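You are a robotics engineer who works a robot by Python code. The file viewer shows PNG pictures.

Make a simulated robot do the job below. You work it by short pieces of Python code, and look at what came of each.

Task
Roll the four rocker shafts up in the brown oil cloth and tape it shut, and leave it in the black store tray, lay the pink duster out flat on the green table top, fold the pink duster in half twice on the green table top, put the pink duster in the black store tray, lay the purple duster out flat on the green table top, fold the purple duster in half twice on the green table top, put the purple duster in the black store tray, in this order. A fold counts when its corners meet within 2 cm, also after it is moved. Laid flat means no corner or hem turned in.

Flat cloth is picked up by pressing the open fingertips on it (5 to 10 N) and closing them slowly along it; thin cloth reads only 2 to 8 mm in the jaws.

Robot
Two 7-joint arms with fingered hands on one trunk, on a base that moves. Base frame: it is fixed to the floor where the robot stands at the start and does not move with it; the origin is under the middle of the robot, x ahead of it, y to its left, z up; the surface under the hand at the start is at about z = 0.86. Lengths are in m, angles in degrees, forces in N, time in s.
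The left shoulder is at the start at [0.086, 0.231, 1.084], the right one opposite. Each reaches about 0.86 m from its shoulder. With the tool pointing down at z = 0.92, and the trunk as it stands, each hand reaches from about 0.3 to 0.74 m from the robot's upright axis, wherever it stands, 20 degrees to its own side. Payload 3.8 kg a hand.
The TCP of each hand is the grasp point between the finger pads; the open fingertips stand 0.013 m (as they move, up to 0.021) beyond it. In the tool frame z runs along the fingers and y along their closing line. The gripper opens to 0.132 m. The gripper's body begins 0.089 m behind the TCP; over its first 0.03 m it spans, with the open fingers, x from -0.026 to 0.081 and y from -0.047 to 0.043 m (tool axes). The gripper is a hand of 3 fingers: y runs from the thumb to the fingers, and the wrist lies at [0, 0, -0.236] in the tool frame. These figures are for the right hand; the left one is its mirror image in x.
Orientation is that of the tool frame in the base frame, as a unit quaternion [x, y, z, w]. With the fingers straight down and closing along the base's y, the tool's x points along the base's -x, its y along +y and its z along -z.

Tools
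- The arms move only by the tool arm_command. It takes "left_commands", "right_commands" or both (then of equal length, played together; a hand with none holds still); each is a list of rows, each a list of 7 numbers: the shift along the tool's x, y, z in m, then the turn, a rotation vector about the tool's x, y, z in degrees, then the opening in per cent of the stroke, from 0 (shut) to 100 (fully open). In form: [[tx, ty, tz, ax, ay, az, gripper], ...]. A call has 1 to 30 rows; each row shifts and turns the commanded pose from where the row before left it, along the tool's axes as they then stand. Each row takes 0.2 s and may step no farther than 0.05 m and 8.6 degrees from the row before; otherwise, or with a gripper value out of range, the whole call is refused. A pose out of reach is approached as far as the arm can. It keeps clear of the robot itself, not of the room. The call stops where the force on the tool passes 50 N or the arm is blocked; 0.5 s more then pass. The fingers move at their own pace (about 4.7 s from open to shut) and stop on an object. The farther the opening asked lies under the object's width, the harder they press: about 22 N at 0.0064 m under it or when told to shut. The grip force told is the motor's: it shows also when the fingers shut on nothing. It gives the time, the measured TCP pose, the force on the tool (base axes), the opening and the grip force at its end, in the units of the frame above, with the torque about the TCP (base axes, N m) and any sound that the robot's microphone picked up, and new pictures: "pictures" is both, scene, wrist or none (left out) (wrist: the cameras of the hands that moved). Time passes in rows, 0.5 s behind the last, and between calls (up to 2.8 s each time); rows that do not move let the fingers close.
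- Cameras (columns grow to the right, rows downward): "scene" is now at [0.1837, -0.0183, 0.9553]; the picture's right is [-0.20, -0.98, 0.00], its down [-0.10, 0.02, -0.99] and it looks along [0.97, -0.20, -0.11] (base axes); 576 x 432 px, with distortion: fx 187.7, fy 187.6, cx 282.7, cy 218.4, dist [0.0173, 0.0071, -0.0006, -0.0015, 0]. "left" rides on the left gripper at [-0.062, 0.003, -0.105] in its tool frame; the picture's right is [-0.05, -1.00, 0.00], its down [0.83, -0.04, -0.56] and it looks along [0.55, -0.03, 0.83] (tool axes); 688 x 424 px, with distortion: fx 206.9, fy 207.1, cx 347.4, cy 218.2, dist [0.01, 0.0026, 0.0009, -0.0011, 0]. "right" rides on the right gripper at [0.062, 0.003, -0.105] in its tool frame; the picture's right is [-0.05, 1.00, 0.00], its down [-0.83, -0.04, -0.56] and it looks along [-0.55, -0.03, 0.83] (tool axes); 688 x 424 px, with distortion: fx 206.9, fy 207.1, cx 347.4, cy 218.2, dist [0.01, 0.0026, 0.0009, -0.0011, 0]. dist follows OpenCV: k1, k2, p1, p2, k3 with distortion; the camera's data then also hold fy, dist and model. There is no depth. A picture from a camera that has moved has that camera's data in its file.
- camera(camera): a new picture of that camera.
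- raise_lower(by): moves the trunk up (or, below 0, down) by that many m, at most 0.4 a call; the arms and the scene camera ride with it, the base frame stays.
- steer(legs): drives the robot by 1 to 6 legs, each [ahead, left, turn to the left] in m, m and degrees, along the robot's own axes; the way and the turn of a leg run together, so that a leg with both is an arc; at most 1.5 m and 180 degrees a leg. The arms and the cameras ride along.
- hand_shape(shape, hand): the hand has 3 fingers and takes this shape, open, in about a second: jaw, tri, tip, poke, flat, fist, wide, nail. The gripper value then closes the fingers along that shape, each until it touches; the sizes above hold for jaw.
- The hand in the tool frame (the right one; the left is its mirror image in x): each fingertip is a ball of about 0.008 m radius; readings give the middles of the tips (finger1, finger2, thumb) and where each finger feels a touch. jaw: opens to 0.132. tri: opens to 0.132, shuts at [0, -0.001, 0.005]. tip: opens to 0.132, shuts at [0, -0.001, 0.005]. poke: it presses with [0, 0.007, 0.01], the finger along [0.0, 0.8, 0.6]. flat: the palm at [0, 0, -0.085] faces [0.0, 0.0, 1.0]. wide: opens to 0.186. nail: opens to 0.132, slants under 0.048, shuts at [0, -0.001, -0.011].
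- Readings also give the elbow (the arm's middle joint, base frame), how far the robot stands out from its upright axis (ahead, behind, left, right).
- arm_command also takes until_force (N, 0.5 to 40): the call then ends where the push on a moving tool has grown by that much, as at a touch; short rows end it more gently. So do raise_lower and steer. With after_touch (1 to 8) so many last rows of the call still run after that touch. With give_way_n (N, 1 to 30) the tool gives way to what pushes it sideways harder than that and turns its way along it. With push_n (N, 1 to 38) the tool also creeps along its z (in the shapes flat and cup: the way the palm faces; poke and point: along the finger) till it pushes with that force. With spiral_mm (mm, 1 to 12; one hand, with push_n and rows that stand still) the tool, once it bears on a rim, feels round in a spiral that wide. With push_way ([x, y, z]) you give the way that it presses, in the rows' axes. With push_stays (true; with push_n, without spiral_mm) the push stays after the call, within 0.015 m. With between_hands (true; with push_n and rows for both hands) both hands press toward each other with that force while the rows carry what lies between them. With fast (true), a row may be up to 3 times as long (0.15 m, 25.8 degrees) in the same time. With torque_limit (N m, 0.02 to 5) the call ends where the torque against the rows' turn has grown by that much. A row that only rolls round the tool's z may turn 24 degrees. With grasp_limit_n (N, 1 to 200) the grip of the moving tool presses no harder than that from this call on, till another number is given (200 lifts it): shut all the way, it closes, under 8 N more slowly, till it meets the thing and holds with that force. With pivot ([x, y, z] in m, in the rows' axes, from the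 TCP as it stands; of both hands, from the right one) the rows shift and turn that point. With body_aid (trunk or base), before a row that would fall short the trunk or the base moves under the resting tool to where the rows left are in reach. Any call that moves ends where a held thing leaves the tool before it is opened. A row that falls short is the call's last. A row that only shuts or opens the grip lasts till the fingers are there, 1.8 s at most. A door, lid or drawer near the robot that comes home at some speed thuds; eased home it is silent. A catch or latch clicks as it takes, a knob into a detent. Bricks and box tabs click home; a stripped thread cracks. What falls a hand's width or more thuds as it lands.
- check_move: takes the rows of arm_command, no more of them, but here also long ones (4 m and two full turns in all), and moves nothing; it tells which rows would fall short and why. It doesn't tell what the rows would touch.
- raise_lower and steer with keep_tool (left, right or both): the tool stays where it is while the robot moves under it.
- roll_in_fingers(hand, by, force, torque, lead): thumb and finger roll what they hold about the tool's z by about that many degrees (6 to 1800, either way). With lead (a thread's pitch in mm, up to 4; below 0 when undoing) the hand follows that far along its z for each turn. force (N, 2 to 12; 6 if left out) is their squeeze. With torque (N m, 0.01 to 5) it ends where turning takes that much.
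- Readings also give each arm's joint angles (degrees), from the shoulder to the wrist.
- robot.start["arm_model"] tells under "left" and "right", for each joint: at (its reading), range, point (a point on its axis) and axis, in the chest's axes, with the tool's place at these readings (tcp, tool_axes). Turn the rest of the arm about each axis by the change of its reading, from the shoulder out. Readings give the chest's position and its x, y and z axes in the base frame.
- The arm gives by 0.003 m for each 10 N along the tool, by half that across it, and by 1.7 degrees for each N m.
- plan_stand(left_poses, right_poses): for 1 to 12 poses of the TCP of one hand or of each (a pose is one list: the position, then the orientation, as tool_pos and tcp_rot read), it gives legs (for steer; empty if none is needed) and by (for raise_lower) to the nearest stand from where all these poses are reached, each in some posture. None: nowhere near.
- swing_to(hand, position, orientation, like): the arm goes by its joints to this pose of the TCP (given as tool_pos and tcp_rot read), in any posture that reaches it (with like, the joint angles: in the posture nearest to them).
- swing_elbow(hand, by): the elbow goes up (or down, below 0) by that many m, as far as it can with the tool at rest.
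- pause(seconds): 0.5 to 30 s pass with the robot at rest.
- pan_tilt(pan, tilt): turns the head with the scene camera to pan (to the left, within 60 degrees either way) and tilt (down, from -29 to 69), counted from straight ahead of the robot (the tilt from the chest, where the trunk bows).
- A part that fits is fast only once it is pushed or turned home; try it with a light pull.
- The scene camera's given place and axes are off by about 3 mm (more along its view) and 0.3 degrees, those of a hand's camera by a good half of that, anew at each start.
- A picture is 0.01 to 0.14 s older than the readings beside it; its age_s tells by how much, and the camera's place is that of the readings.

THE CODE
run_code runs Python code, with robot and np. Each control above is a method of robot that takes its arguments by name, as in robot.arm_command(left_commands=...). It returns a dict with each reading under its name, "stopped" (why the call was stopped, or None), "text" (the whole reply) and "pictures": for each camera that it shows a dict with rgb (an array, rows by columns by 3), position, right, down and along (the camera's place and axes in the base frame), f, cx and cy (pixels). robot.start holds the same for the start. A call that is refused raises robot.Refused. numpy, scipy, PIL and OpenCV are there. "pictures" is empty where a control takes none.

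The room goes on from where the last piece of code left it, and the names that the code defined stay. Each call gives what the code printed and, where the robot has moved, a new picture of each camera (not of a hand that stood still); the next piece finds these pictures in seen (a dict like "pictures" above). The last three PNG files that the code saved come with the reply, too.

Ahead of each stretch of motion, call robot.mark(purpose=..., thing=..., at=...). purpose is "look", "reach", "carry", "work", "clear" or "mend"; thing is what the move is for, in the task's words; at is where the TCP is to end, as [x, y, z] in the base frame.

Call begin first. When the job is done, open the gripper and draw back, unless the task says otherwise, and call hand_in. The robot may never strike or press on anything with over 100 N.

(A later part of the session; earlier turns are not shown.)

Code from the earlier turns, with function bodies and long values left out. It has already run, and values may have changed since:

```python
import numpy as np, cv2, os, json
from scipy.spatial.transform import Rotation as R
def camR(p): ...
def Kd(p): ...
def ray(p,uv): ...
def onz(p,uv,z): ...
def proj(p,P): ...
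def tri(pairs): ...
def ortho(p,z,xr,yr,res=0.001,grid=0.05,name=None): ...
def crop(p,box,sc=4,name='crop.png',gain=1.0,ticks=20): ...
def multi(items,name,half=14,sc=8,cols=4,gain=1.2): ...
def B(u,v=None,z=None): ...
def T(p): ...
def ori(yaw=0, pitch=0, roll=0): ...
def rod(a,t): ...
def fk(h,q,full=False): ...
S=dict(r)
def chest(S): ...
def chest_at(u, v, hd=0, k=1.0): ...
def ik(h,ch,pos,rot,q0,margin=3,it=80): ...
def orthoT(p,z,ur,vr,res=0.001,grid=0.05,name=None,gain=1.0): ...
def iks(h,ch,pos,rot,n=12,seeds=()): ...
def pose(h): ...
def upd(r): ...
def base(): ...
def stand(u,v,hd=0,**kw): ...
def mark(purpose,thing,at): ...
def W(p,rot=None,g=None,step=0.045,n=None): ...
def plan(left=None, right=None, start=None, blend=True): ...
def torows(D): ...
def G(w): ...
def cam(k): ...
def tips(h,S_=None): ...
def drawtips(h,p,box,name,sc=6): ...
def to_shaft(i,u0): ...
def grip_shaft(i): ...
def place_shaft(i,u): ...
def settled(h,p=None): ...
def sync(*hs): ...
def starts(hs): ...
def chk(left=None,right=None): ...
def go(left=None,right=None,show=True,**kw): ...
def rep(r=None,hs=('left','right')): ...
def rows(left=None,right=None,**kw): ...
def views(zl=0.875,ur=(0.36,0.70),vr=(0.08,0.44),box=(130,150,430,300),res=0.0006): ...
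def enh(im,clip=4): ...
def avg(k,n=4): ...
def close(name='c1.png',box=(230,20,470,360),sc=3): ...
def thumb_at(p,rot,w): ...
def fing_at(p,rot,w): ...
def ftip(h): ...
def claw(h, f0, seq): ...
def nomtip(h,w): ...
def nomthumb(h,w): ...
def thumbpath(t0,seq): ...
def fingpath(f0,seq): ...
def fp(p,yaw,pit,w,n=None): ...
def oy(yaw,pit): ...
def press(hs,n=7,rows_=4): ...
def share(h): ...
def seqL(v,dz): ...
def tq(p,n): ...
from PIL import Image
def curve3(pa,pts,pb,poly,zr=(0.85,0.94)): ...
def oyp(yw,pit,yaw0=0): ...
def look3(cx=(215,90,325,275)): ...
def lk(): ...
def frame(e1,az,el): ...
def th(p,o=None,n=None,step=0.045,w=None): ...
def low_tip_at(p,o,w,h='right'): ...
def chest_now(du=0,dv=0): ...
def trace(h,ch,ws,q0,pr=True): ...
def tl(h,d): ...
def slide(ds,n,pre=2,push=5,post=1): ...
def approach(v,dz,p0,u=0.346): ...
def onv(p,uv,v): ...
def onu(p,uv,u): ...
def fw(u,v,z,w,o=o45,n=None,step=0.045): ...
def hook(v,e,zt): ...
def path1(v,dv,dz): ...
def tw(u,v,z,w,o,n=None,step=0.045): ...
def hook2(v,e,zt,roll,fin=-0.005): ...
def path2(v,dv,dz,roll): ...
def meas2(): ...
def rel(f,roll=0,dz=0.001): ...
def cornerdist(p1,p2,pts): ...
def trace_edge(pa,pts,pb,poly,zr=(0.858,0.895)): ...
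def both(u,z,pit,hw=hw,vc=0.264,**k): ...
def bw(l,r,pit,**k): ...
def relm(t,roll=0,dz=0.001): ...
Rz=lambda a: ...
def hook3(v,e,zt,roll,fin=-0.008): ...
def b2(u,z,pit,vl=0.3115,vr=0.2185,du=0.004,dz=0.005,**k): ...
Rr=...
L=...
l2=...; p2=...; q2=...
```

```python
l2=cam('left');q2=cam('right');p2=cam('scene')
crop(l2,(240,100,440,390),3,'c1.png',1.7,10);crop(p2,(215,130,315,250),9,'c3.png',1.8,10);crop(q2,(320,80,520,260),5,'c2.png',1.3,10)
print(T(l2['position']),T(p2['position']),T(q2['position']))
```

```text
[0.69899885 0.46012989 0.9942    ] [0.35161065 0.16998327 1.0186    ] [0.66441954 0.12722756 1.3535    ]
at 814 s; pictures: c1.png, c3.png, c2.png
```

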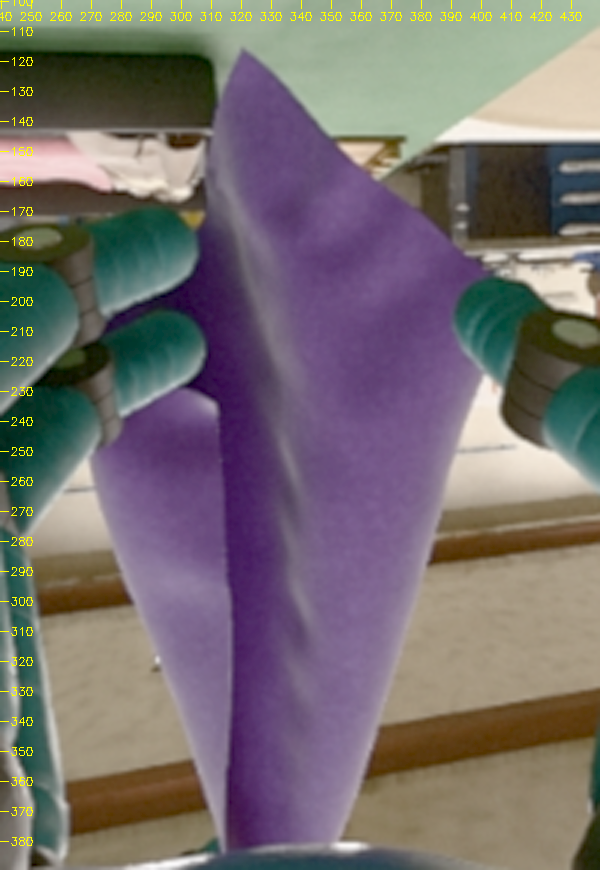

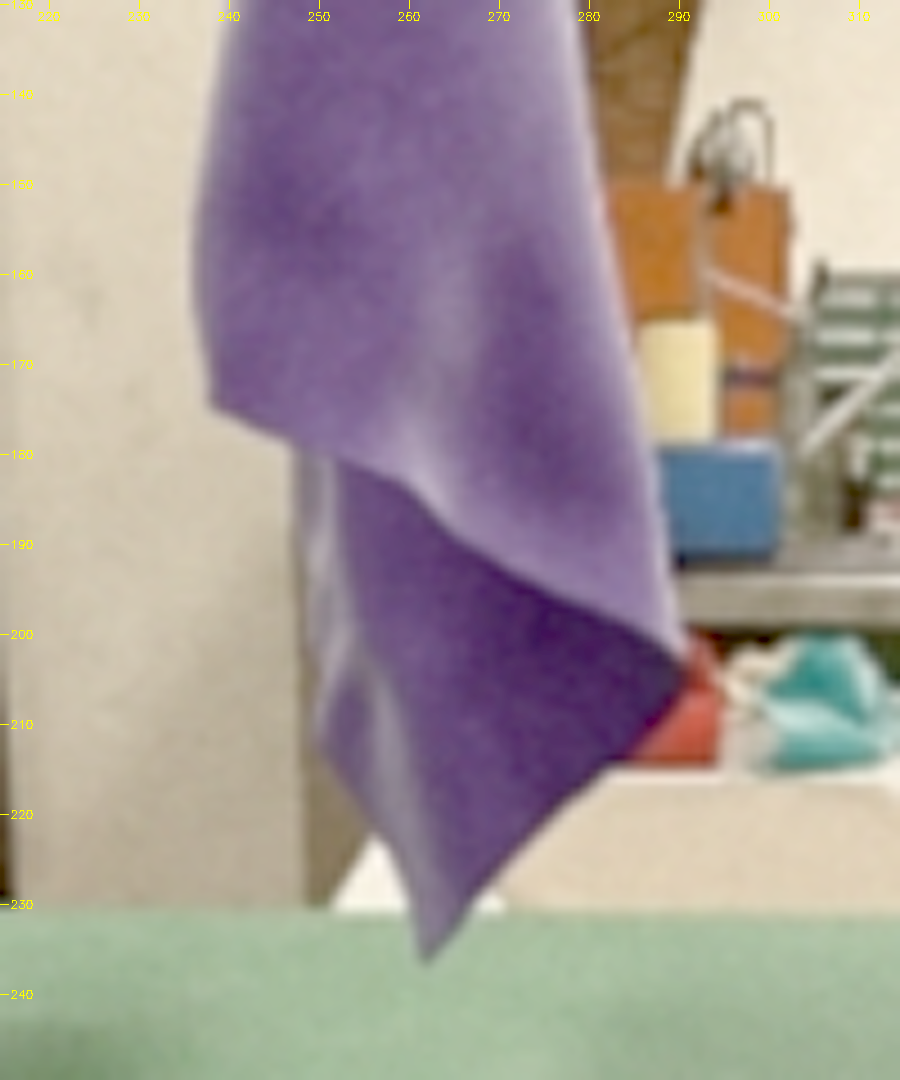

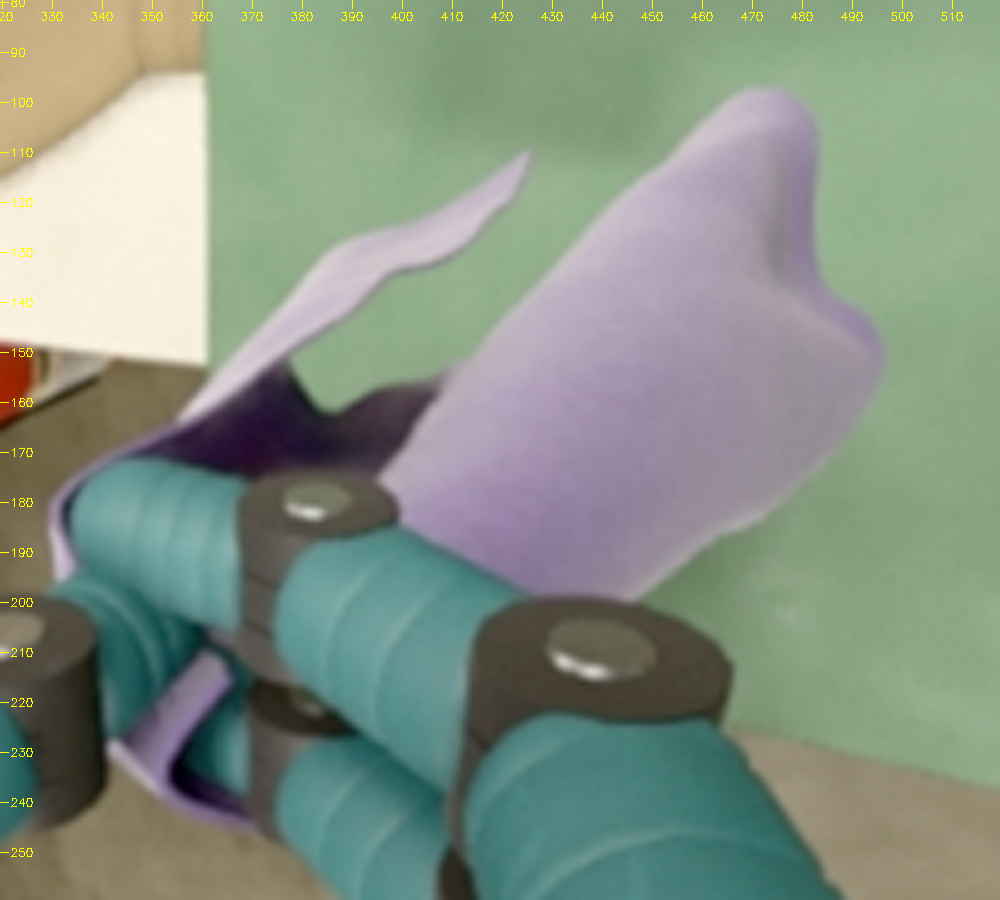

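```python
P=T(tips('right')).mean(0);X={}
for n,pr in {'bottom':[(p2,(262,236.5)),(l2,(320.5,116))],'near':[(p2,(238,174.5)),(l2,(312,234))],'far':[(l2,(405,192)),(q2,(425.5,110))],'fold':[(p2,(290.5,203)),(q2,(473,97))],
   'hem1':[(p2,(236,155)),(l2,(314,268))],'hem2':[(p2,(240,120)),(l2,(316.5,310))]}.items():
    x,e=tri(pr);X[n]=T(x);print(n,X[n].round(4),e,round(np.linalg.norm(X[n]-P),3))
print(P)
```

```text
bottom [0.7168 0.2142 0.9035] [0.0002, 0.0002] 0.358
near [0.6995 0.253  1.028 ] [0.0023, 0.0023] 0.242
far [0.782  0.1932 0.9818] [0.0427, 0.0427] 0.286
fold [0.6822 0.158  0.9765] [0.0001, 0.0001] 0.289
hem1 [0.6999 0.2554 1.0618] [0.0027, 0.0027] 0.211
hem2 [0.6995 0.2442 1.1153] [0.0002, 0.0002] 0.157
[0.71984344 0.19005932 1.26111342]
at 814 s; pictures: none, as the robot has not moved
```

```python
x,e=tri([(p2,(247.5,184)),(l2,(329,215))]);print(T(x),e)
sync('left')
oLa=ori(90,0,-68)
zd=T(oLa.apply([0,0,1]));print(zd)
tgt=np.array([0.696,0.240,1.037])
L=[W(tgt-zd*0.045,oLa,G(0.03),n=5)]
mark('reach','purple duster',tgt)
if chk(L+[W(tgt)],None):
    r=go(L,None)
    l3=cam('left');p3=cam('scene')
    crop(l3,(260,120,440,330),5,'c1.png',1.7,10);crop(p3,(185,130,305,240),9,'c3.png',1.8,10)
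```

```text
[0.71835915 0.23994949 1.01096733] [0.0025, 0.0025]
[-9.29887091e-17 -9.27183855e-01 -3.74606593e-01]
6 ['every row is in reach']
t 815.2 stopped: None
 left: T[0.6963 0.2815 1.0535] z[-0.   -0.93 -0.37] y[-1.  0.  0.] F[-0.  -0.3 -0.2] w0.0292 gf0.0 q[85, 72, -57, 88, -28, 59, 17]
  > stops so far: 1
at 816 s; pictures: scene, left, c1.png, c3.png
```

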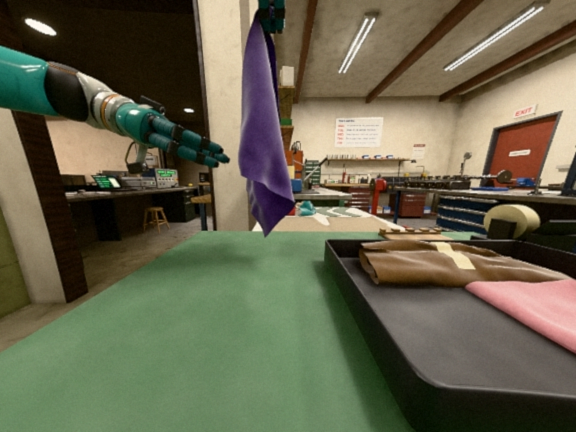

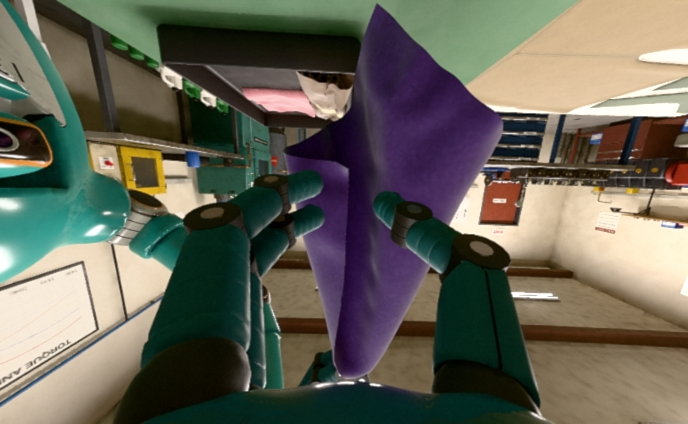

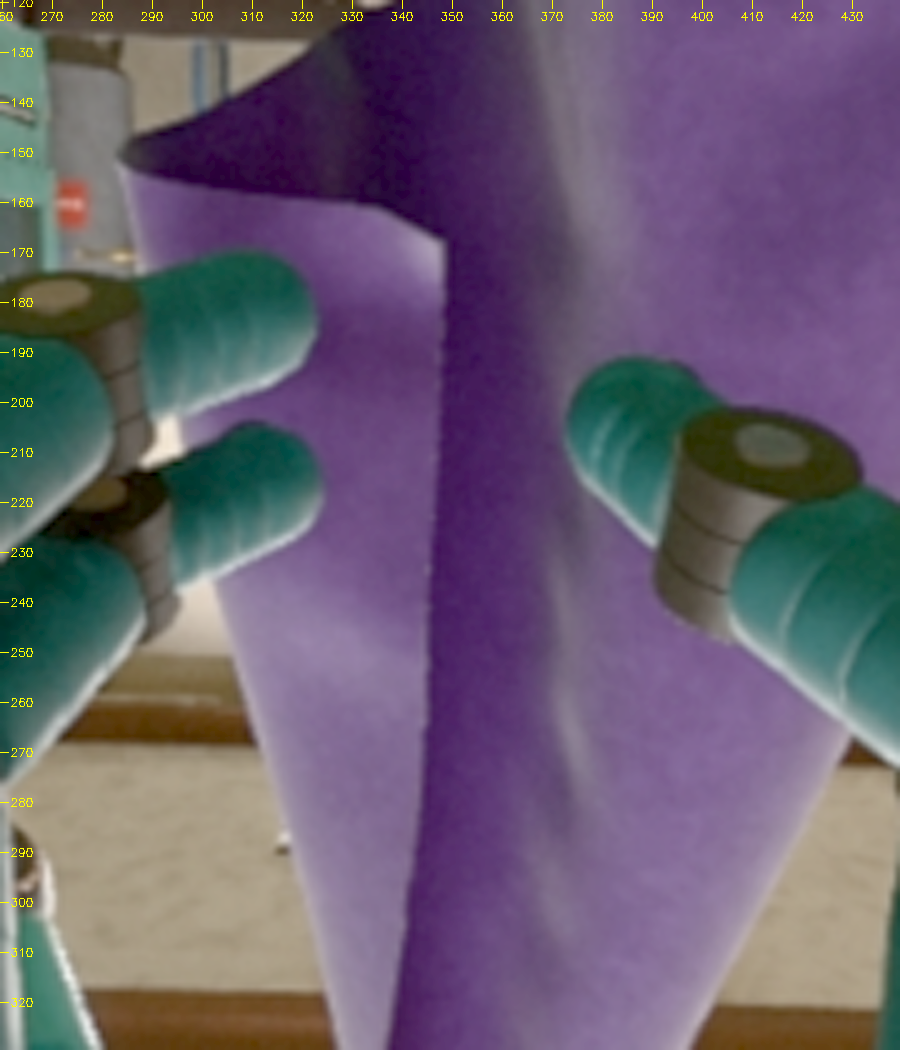

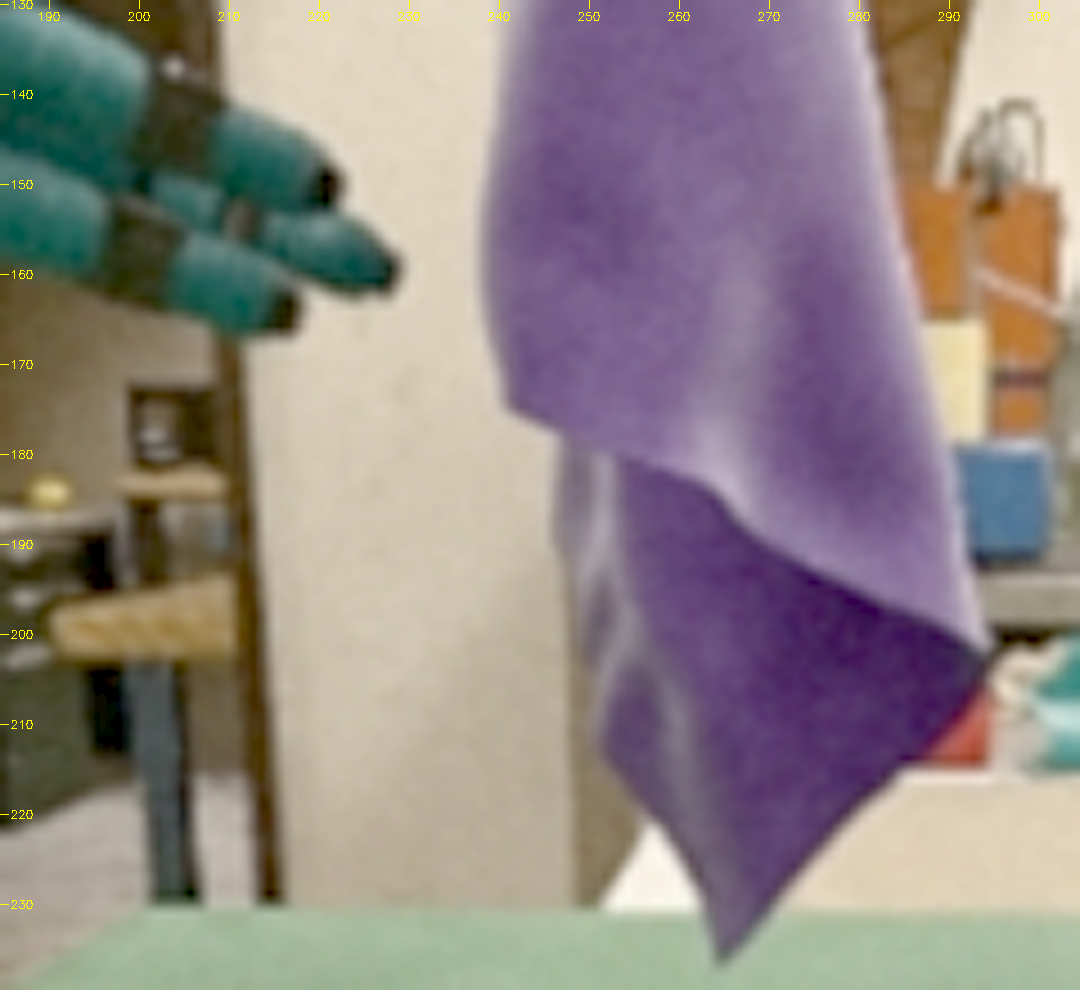

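```python
L=[tw(0.709,0.258,1.0445,0.028,oLa,n=3),tw(0.708,0.231,1.0335,0.026,oLa,n=4),tw(0.701,0.231,1.0335,0.004,oLa,n=5),W(None,None,0,n=3)]
r=go(L,None)
l3=cam('left');p3=cam('scene')
crop(l3,(260,120,440,330),5,'c1.png',1.7,10);crop(p3,(185,130,305,240),9,'c3.png',1.8,10)
```

```text
t 820.3 stopped: None
 left: T[0.6899 0.2343 1.0351] z[-0.   -0.93 -0.37] y[-1.  0.  0.] F[ 0.2 -0.5  0. ] w0.0 gf21.9 q[85, 68, -59, 92, -32, 52, 20]
  > stops so far: 1
at 822 s; pictures: scene, left, c1.png, c3.png
```

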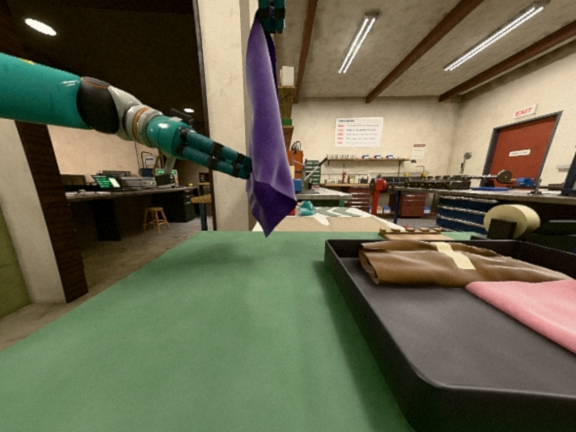

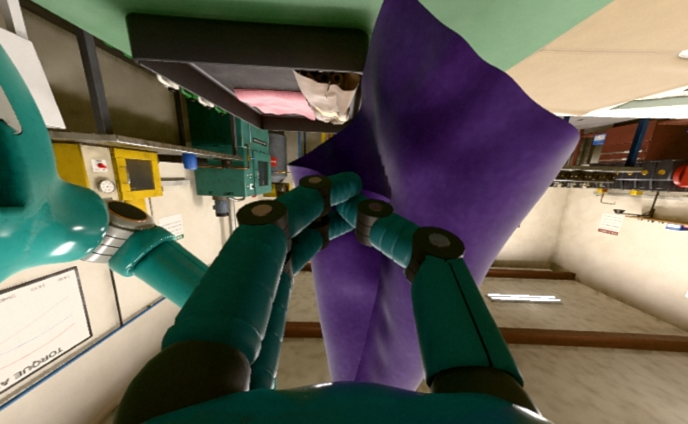

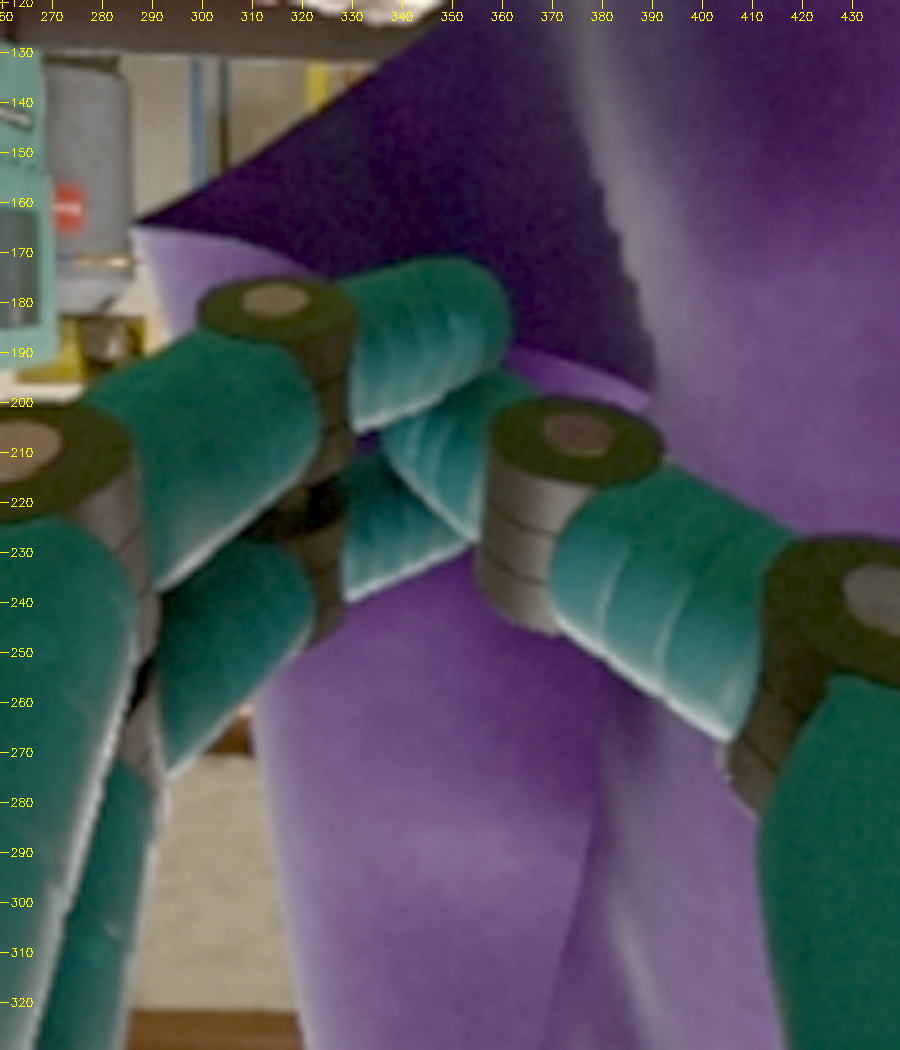

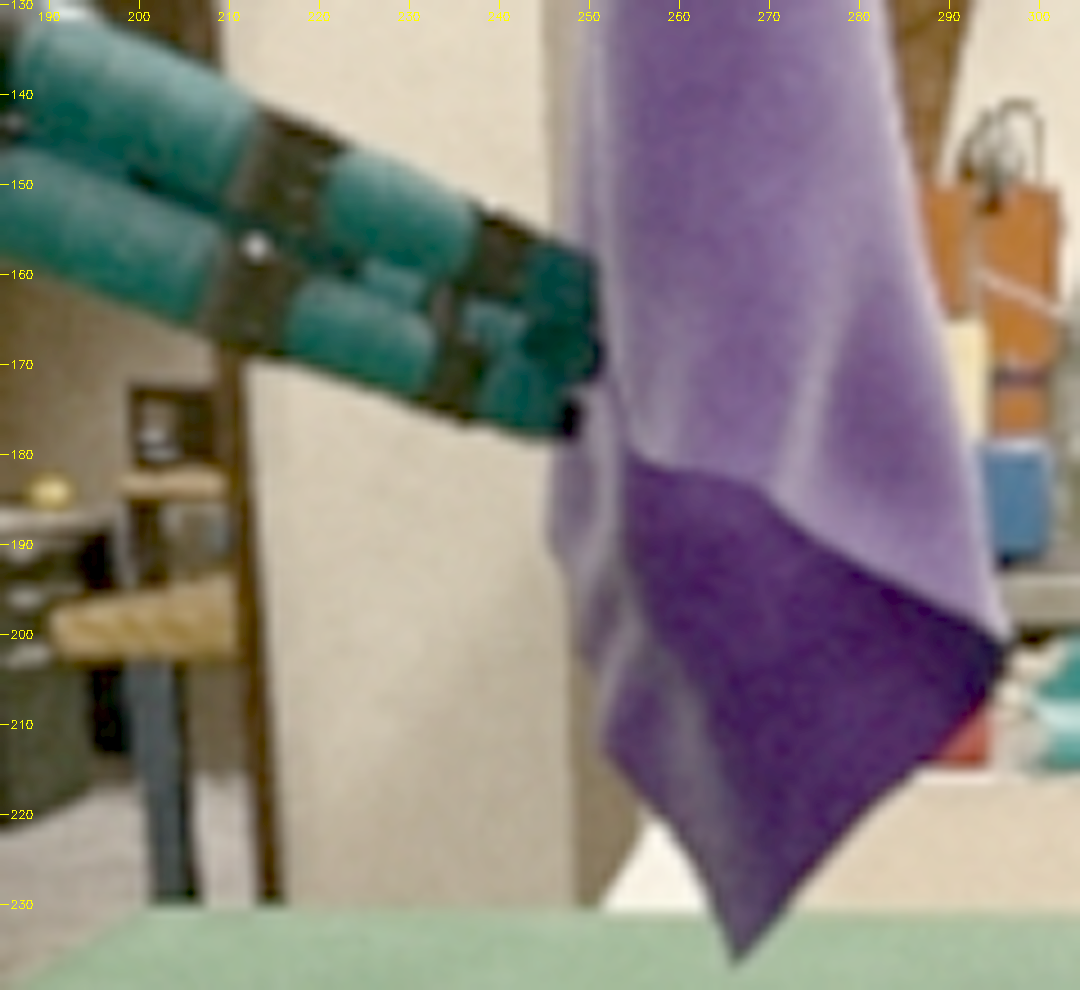

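```python
mark('mend','purple duster',(0.69,0.236,1.036))
L=[W((0.690,0.275,1.047),oLa,G(0.012),n=3),tw(0.728,0.280,1.045,0.03,oLa,n=4)]
r=go(L,None)
robot.pause(seconds=2.0)
Z=[(cam('left'),cam('scene')) for _ in range(3)]
l3,p3=Z[-1]
Image.fromarray(np.hstack([crop(z[0],(270,110,400,260),3,None,1.8,10) for z in Z])).save('c1.png')
Image.fromarray(np.hstack([crop(z[1],(205,140,285,240),5,None,1.8,10) for z in Z])).save('c3.png')
crop(l3,(250,90,430,290),5,'c2.png',1.8,10)
```

```text
t 825.1 stopped: None
 left: T[0.7041 0.2834 1.0468] z[-0.01 -0.93 -0.37] y[-1.    0.01  0.  ] F[ 0.  -0.6 -0.2] w0.0303 gf0.0 q[86, 71, -58, 86, -28, 60, 16]
  > stops so far: 1
at 828 s; pictures: scene, left, c1.png, c3.png, c2.png
```

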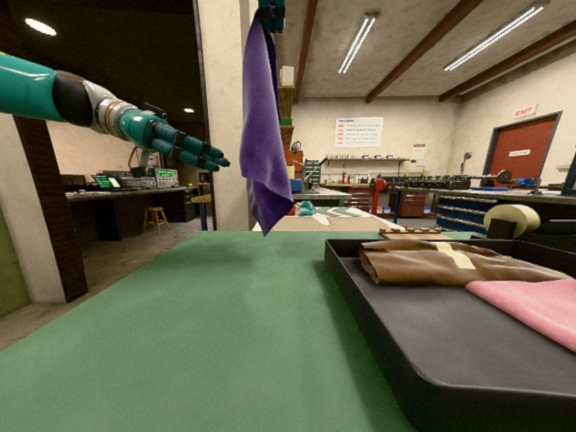

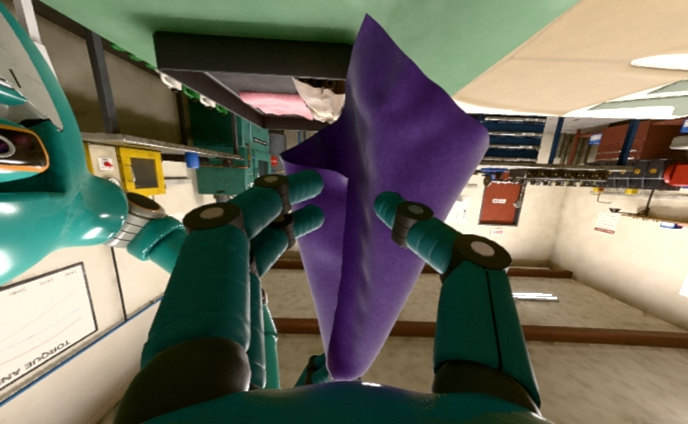

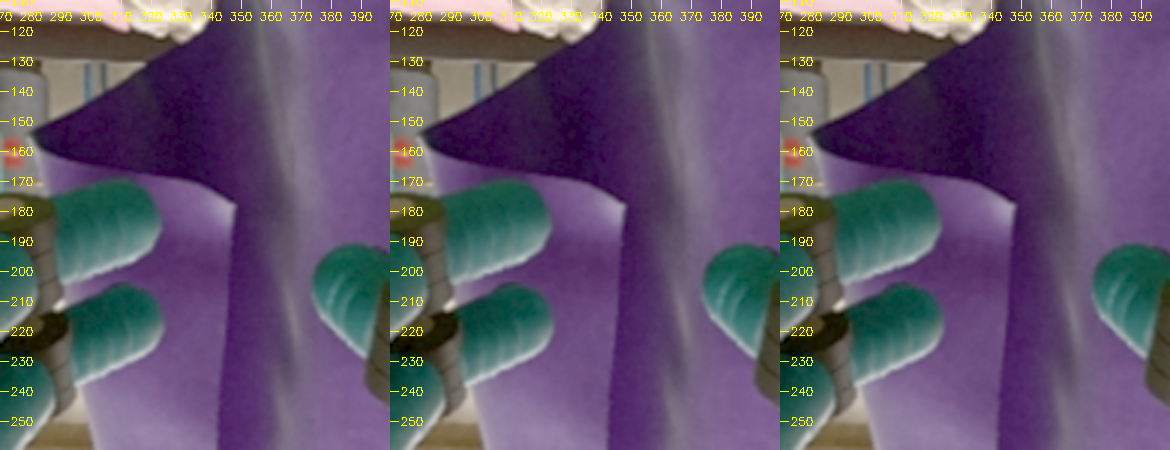

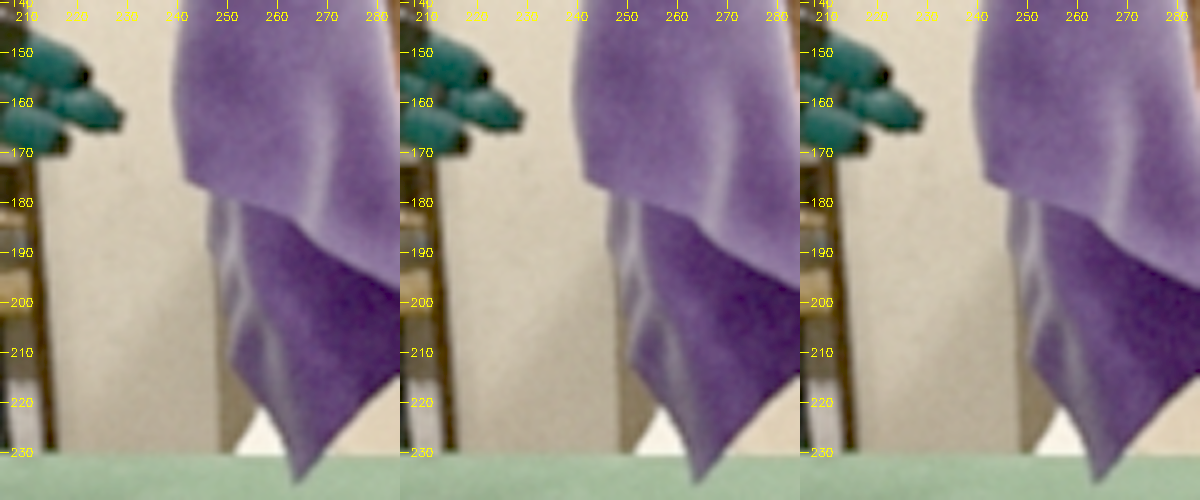

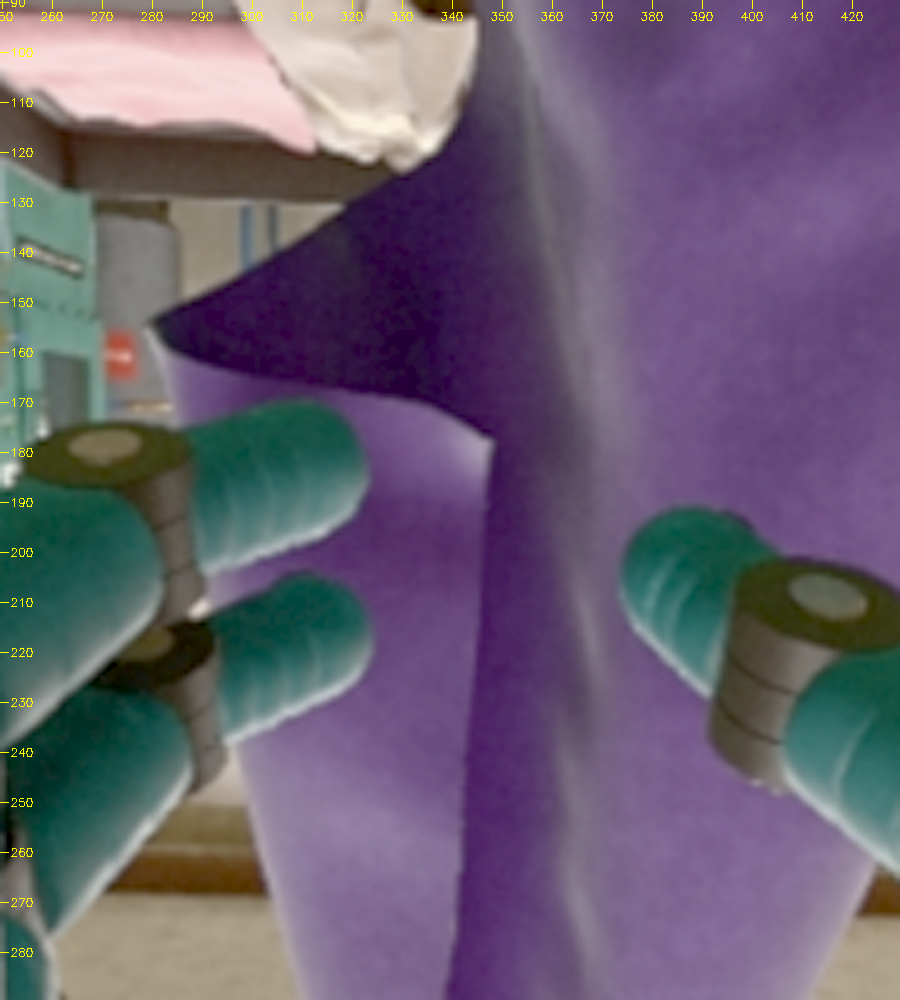

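```python
p3=avg('scene',6);l3=avg('left',4)
crop(p3,(210,140,270,200),16,'c3.png',1.8,5)
print('thumb',T(tips('left'))[2],onu(p3,(229.3,163.5),0.728))
for uv in [(239.3,157),(240,166),(242,175.5)]: print('hem',onu(p3,uv,0.703).round(4))
print('ridge',onu(p3,(246.3,186),0.72).round(4))
for a,b in [((242,175.5),(348,177)),((240,166),(346.5,198)),((252,180),(335,169))]:
    x,e=tri([(p3,a),(l3,b)]);print(T(x).round(4),e)
```

```text
thumb [0.72804094 0.27931645 1.04499811] [0.728      0.27495769 1.04622423]
hem [0.703  0.2495 1.0555]
hem [0.703  0.249  1.0401]
hem [0.703  0.2462 1.0234]
ridge [0.72   0.2425 1.0039]
[0.7052 0.2467 1.0271] [0.0036, 0.0036]
[0.705  0.2498 1.0431] [0.0029, 0.0029]
[0.6943 0.2267 1.0202] [0.0047, 0.0047]
at 828 s; pictures: c3.png
```

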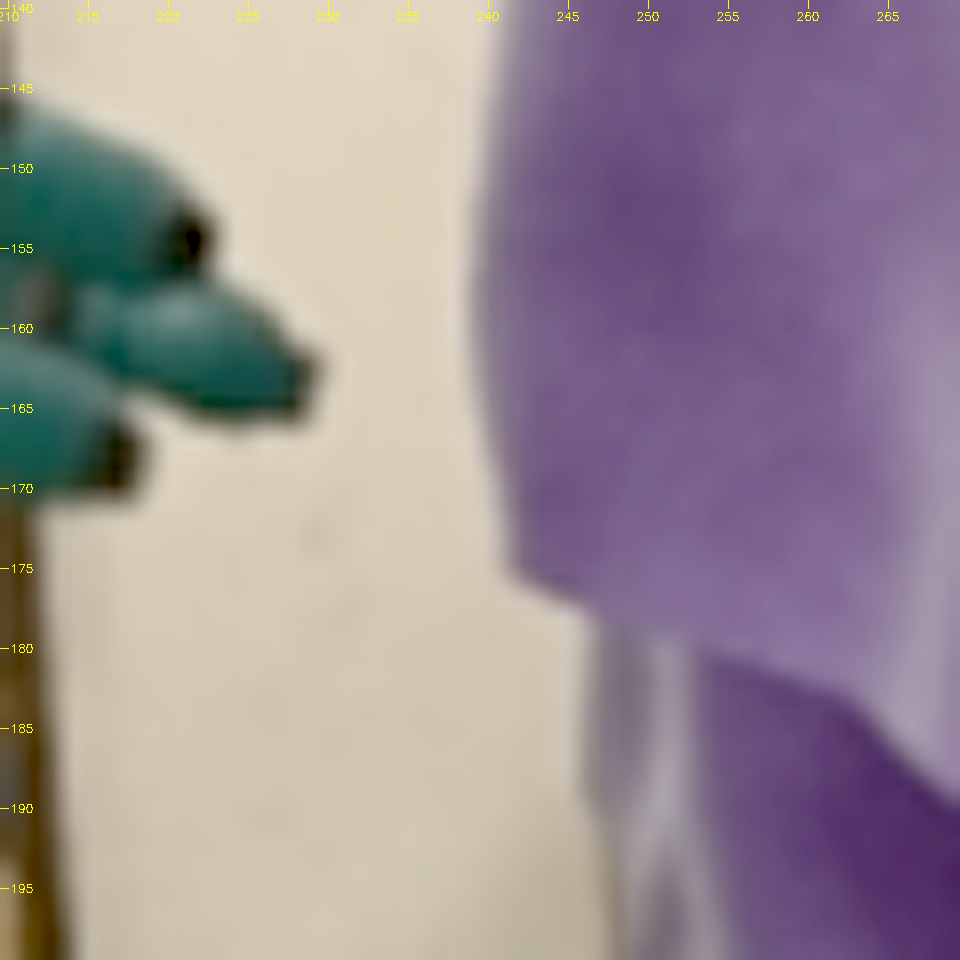

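```python
print(robot.start['arm_model']['right']['range'],[x for x in S['text'].split('\n') if 'allow' in x])
for yw,pit,roll in [(180,30,0),(200,30,0),(215,30,0),(215,10,0),(215,20,30),(215,0,45)]:
    print(yw,pit,roll,end=' ');chk(None,[W((0.68,0.17,1.265),ori(150,pit,roll/2)),W((0.64,0.15,1.265),ori(yw,pit,roll))])
q3=avg('right',2);crop(q3,(320,80,520,260),5,'c2.png',1.3,10);crop(l3,(400,60,520,260),5,'c1.png',1.8,10)
```

```text
[[-66.0, 170.0], [-23.0, 147.0], [-147.0, 147.0], [2.0, 144.0], [-164.0, 164.0], [-115.0, 115.0], [-172.0, 172.0]] ["left joints allow a turn about the tool's z of: [210.0, -200.0]"]
180 30 0 12 ['right hand would fall short: row 9, 10, 11, 12 (row 9: joint 7 at its end (1 is at the shoulder); short by 0.008 m and 6.0 degrees; another posture of the arm reaches the last pose; with body_aid the robot looks for a place from which the rows are in reach)']
200 30 0 15 ['right hand would fall short: row 9, 10, 11, 12, 13, 14, 15 (row 9: joint 7 at its end (1 is at the shoulder); short by 0.005 m and 6.0 degrees; another posture of the arm reaches the last pose; with body_aid the robot looks for a place from which the rows are in reach)']
215 30 0 17 ['right hand would fall short: row 9, 10, 11, 12, 13, 14, 15, 16, 17 (row 9: joint 7 at its end (1 is at the shoulder); short by 0.004 m and 6.0 degrees; another posture of the arm reaches the last pose; with body_aid the robot looks for a place from which the rows are in reach)']
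215 10 0 17 ['right hand would fall short: row 7, 8, 9, 10, 11, 12, 13, 14, 15, 16, 17 (row 7: joint 6, 7 at its end (1 is at the shoulder); short by 0.002 m and 4.0 degrees; another posture of the arm reaches the last pose; with body_aid the robot looks for a place from which the rows are in reach)']
215 20 30 16 ['right hand would fall short: row 9, 10, 11, 12, 13, 14, 15, 16 (row 9: joint 7 at its end (1 is at the shoulder); short by 0.003 m and 4.0 degrees; another posture of the arm reaches the last pose; with body_aid the robot looks for a place from which the rows are in reach)']
215 0 45 18 ['right hand would fall short: row 9, 10, 11, 12, 13, 14, 15, 16, 17, 18 (row 9: joint 6, 7 at its end (1 is at the shoulder); short by 0.005 m and 7.0 degrees; another posture of the arm reaches the last pose; with body_aid the robot looks for a place from which the rows are in reach)']
at 828 s; pictures: scene, c2.png, c1.png
```

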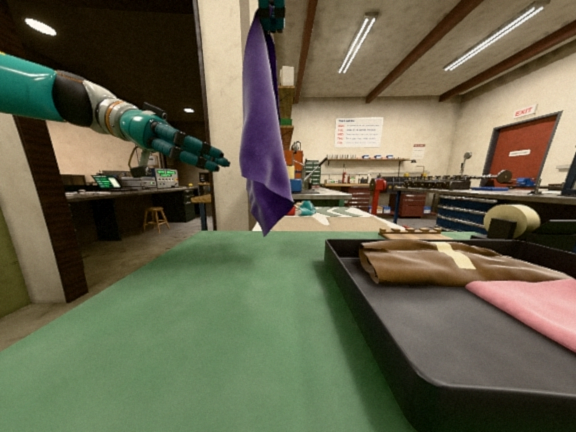

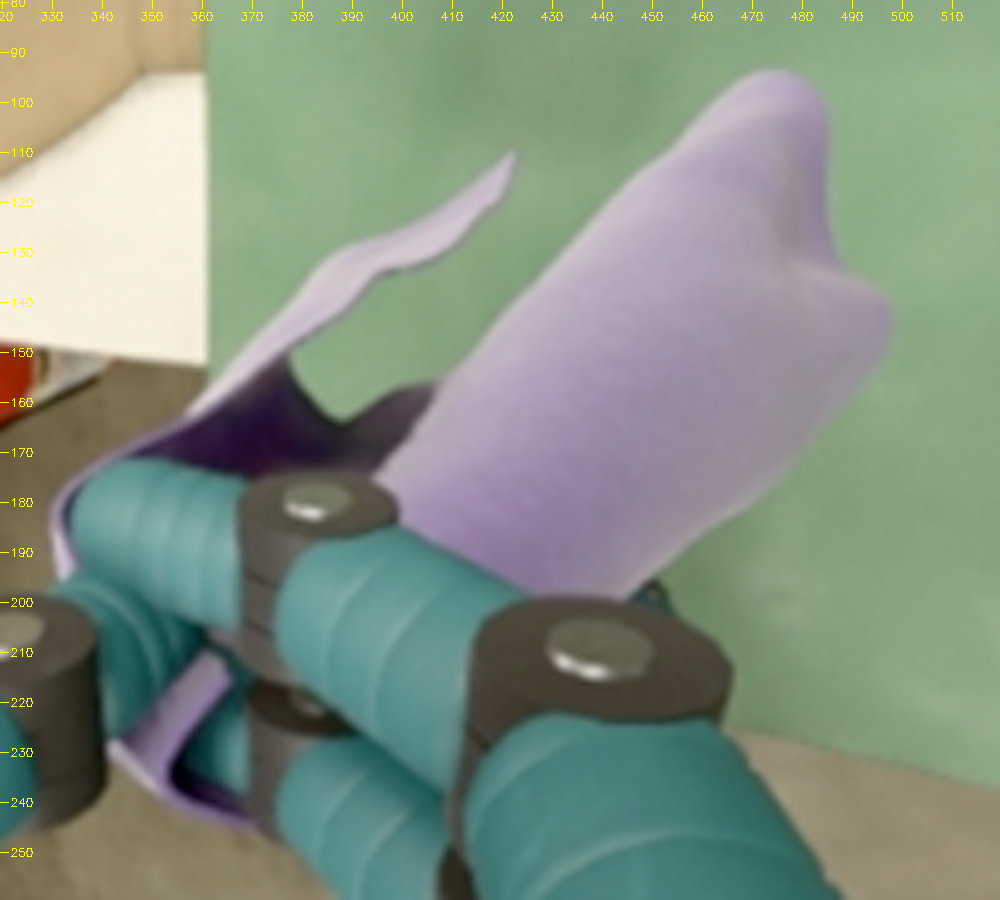

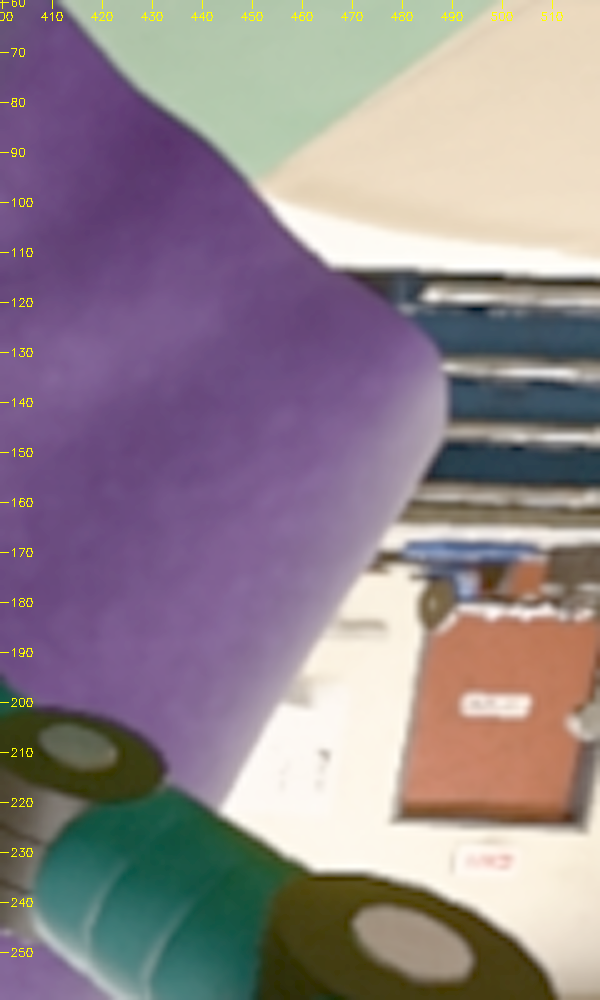

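```python
print(T(onz(q3,(422,110),0.985)).round(3),onv(l3,(489,138),0.19).round(3),onv(l3,(489,138),0.21).round(3))
sync('left','right')
Zr=lambda a:R.from_euler('z',a,degrees=True)
oRy=ori(143,25,0)
oLb=Zr(-20)*ori(90,0,-66)
Rr=[W((0.63,0.17,1.262),oRy,None,n=12)]
L=[W((0.71,0.32,1.03),oLb,G(0.06),n=12)]
mark('reach','purple duster',(0.665,0.215,0.995))
if chk(L+[W((0.66,0.21,0.995))],Rr):
    r=go(L,Rr)
    robot.pause(seconds=1.5)
    l3=cam('left');p3=cam('scene');q3=cam('right')
    crop(l3,(200,40,520,330),3,'c1.png',1.8,20);crop(p3,(180,100,340,260),6,'c3.png',1.8,10);crop(q3,(200,60,520,340),3,'c2.png',1.3,20)
```

```text
[0.747 0.174 0.985] [0.843 0.19  0.987] [0.83  0.21  0.991]
15 ['every row is in reach']
t 830.6 stopped: None
 left: T[0.7104 0.3194 1.0301] z[-0.31 -0.86 -0.41] y[-0.94  0.34  0.01] F[ 0.4 -0.5 -0.2] w0.0596 gf0.2 q[92, 58, -60, 56, -30, 93, 1]
 right: T[0.6298 0.1697 1.2619] z[ 0.42  0.   -0.91] y[-0.54 -0.8  -0.26] F[ 0.3 -0.5 -0.2] w0.0 gf21.6 q[147, 44, -71, 83, 103, -104, -159]
  > stops so far: 1
at 834 s; pictures: scene, right, left, c1.png, c3.png, c2.png
```

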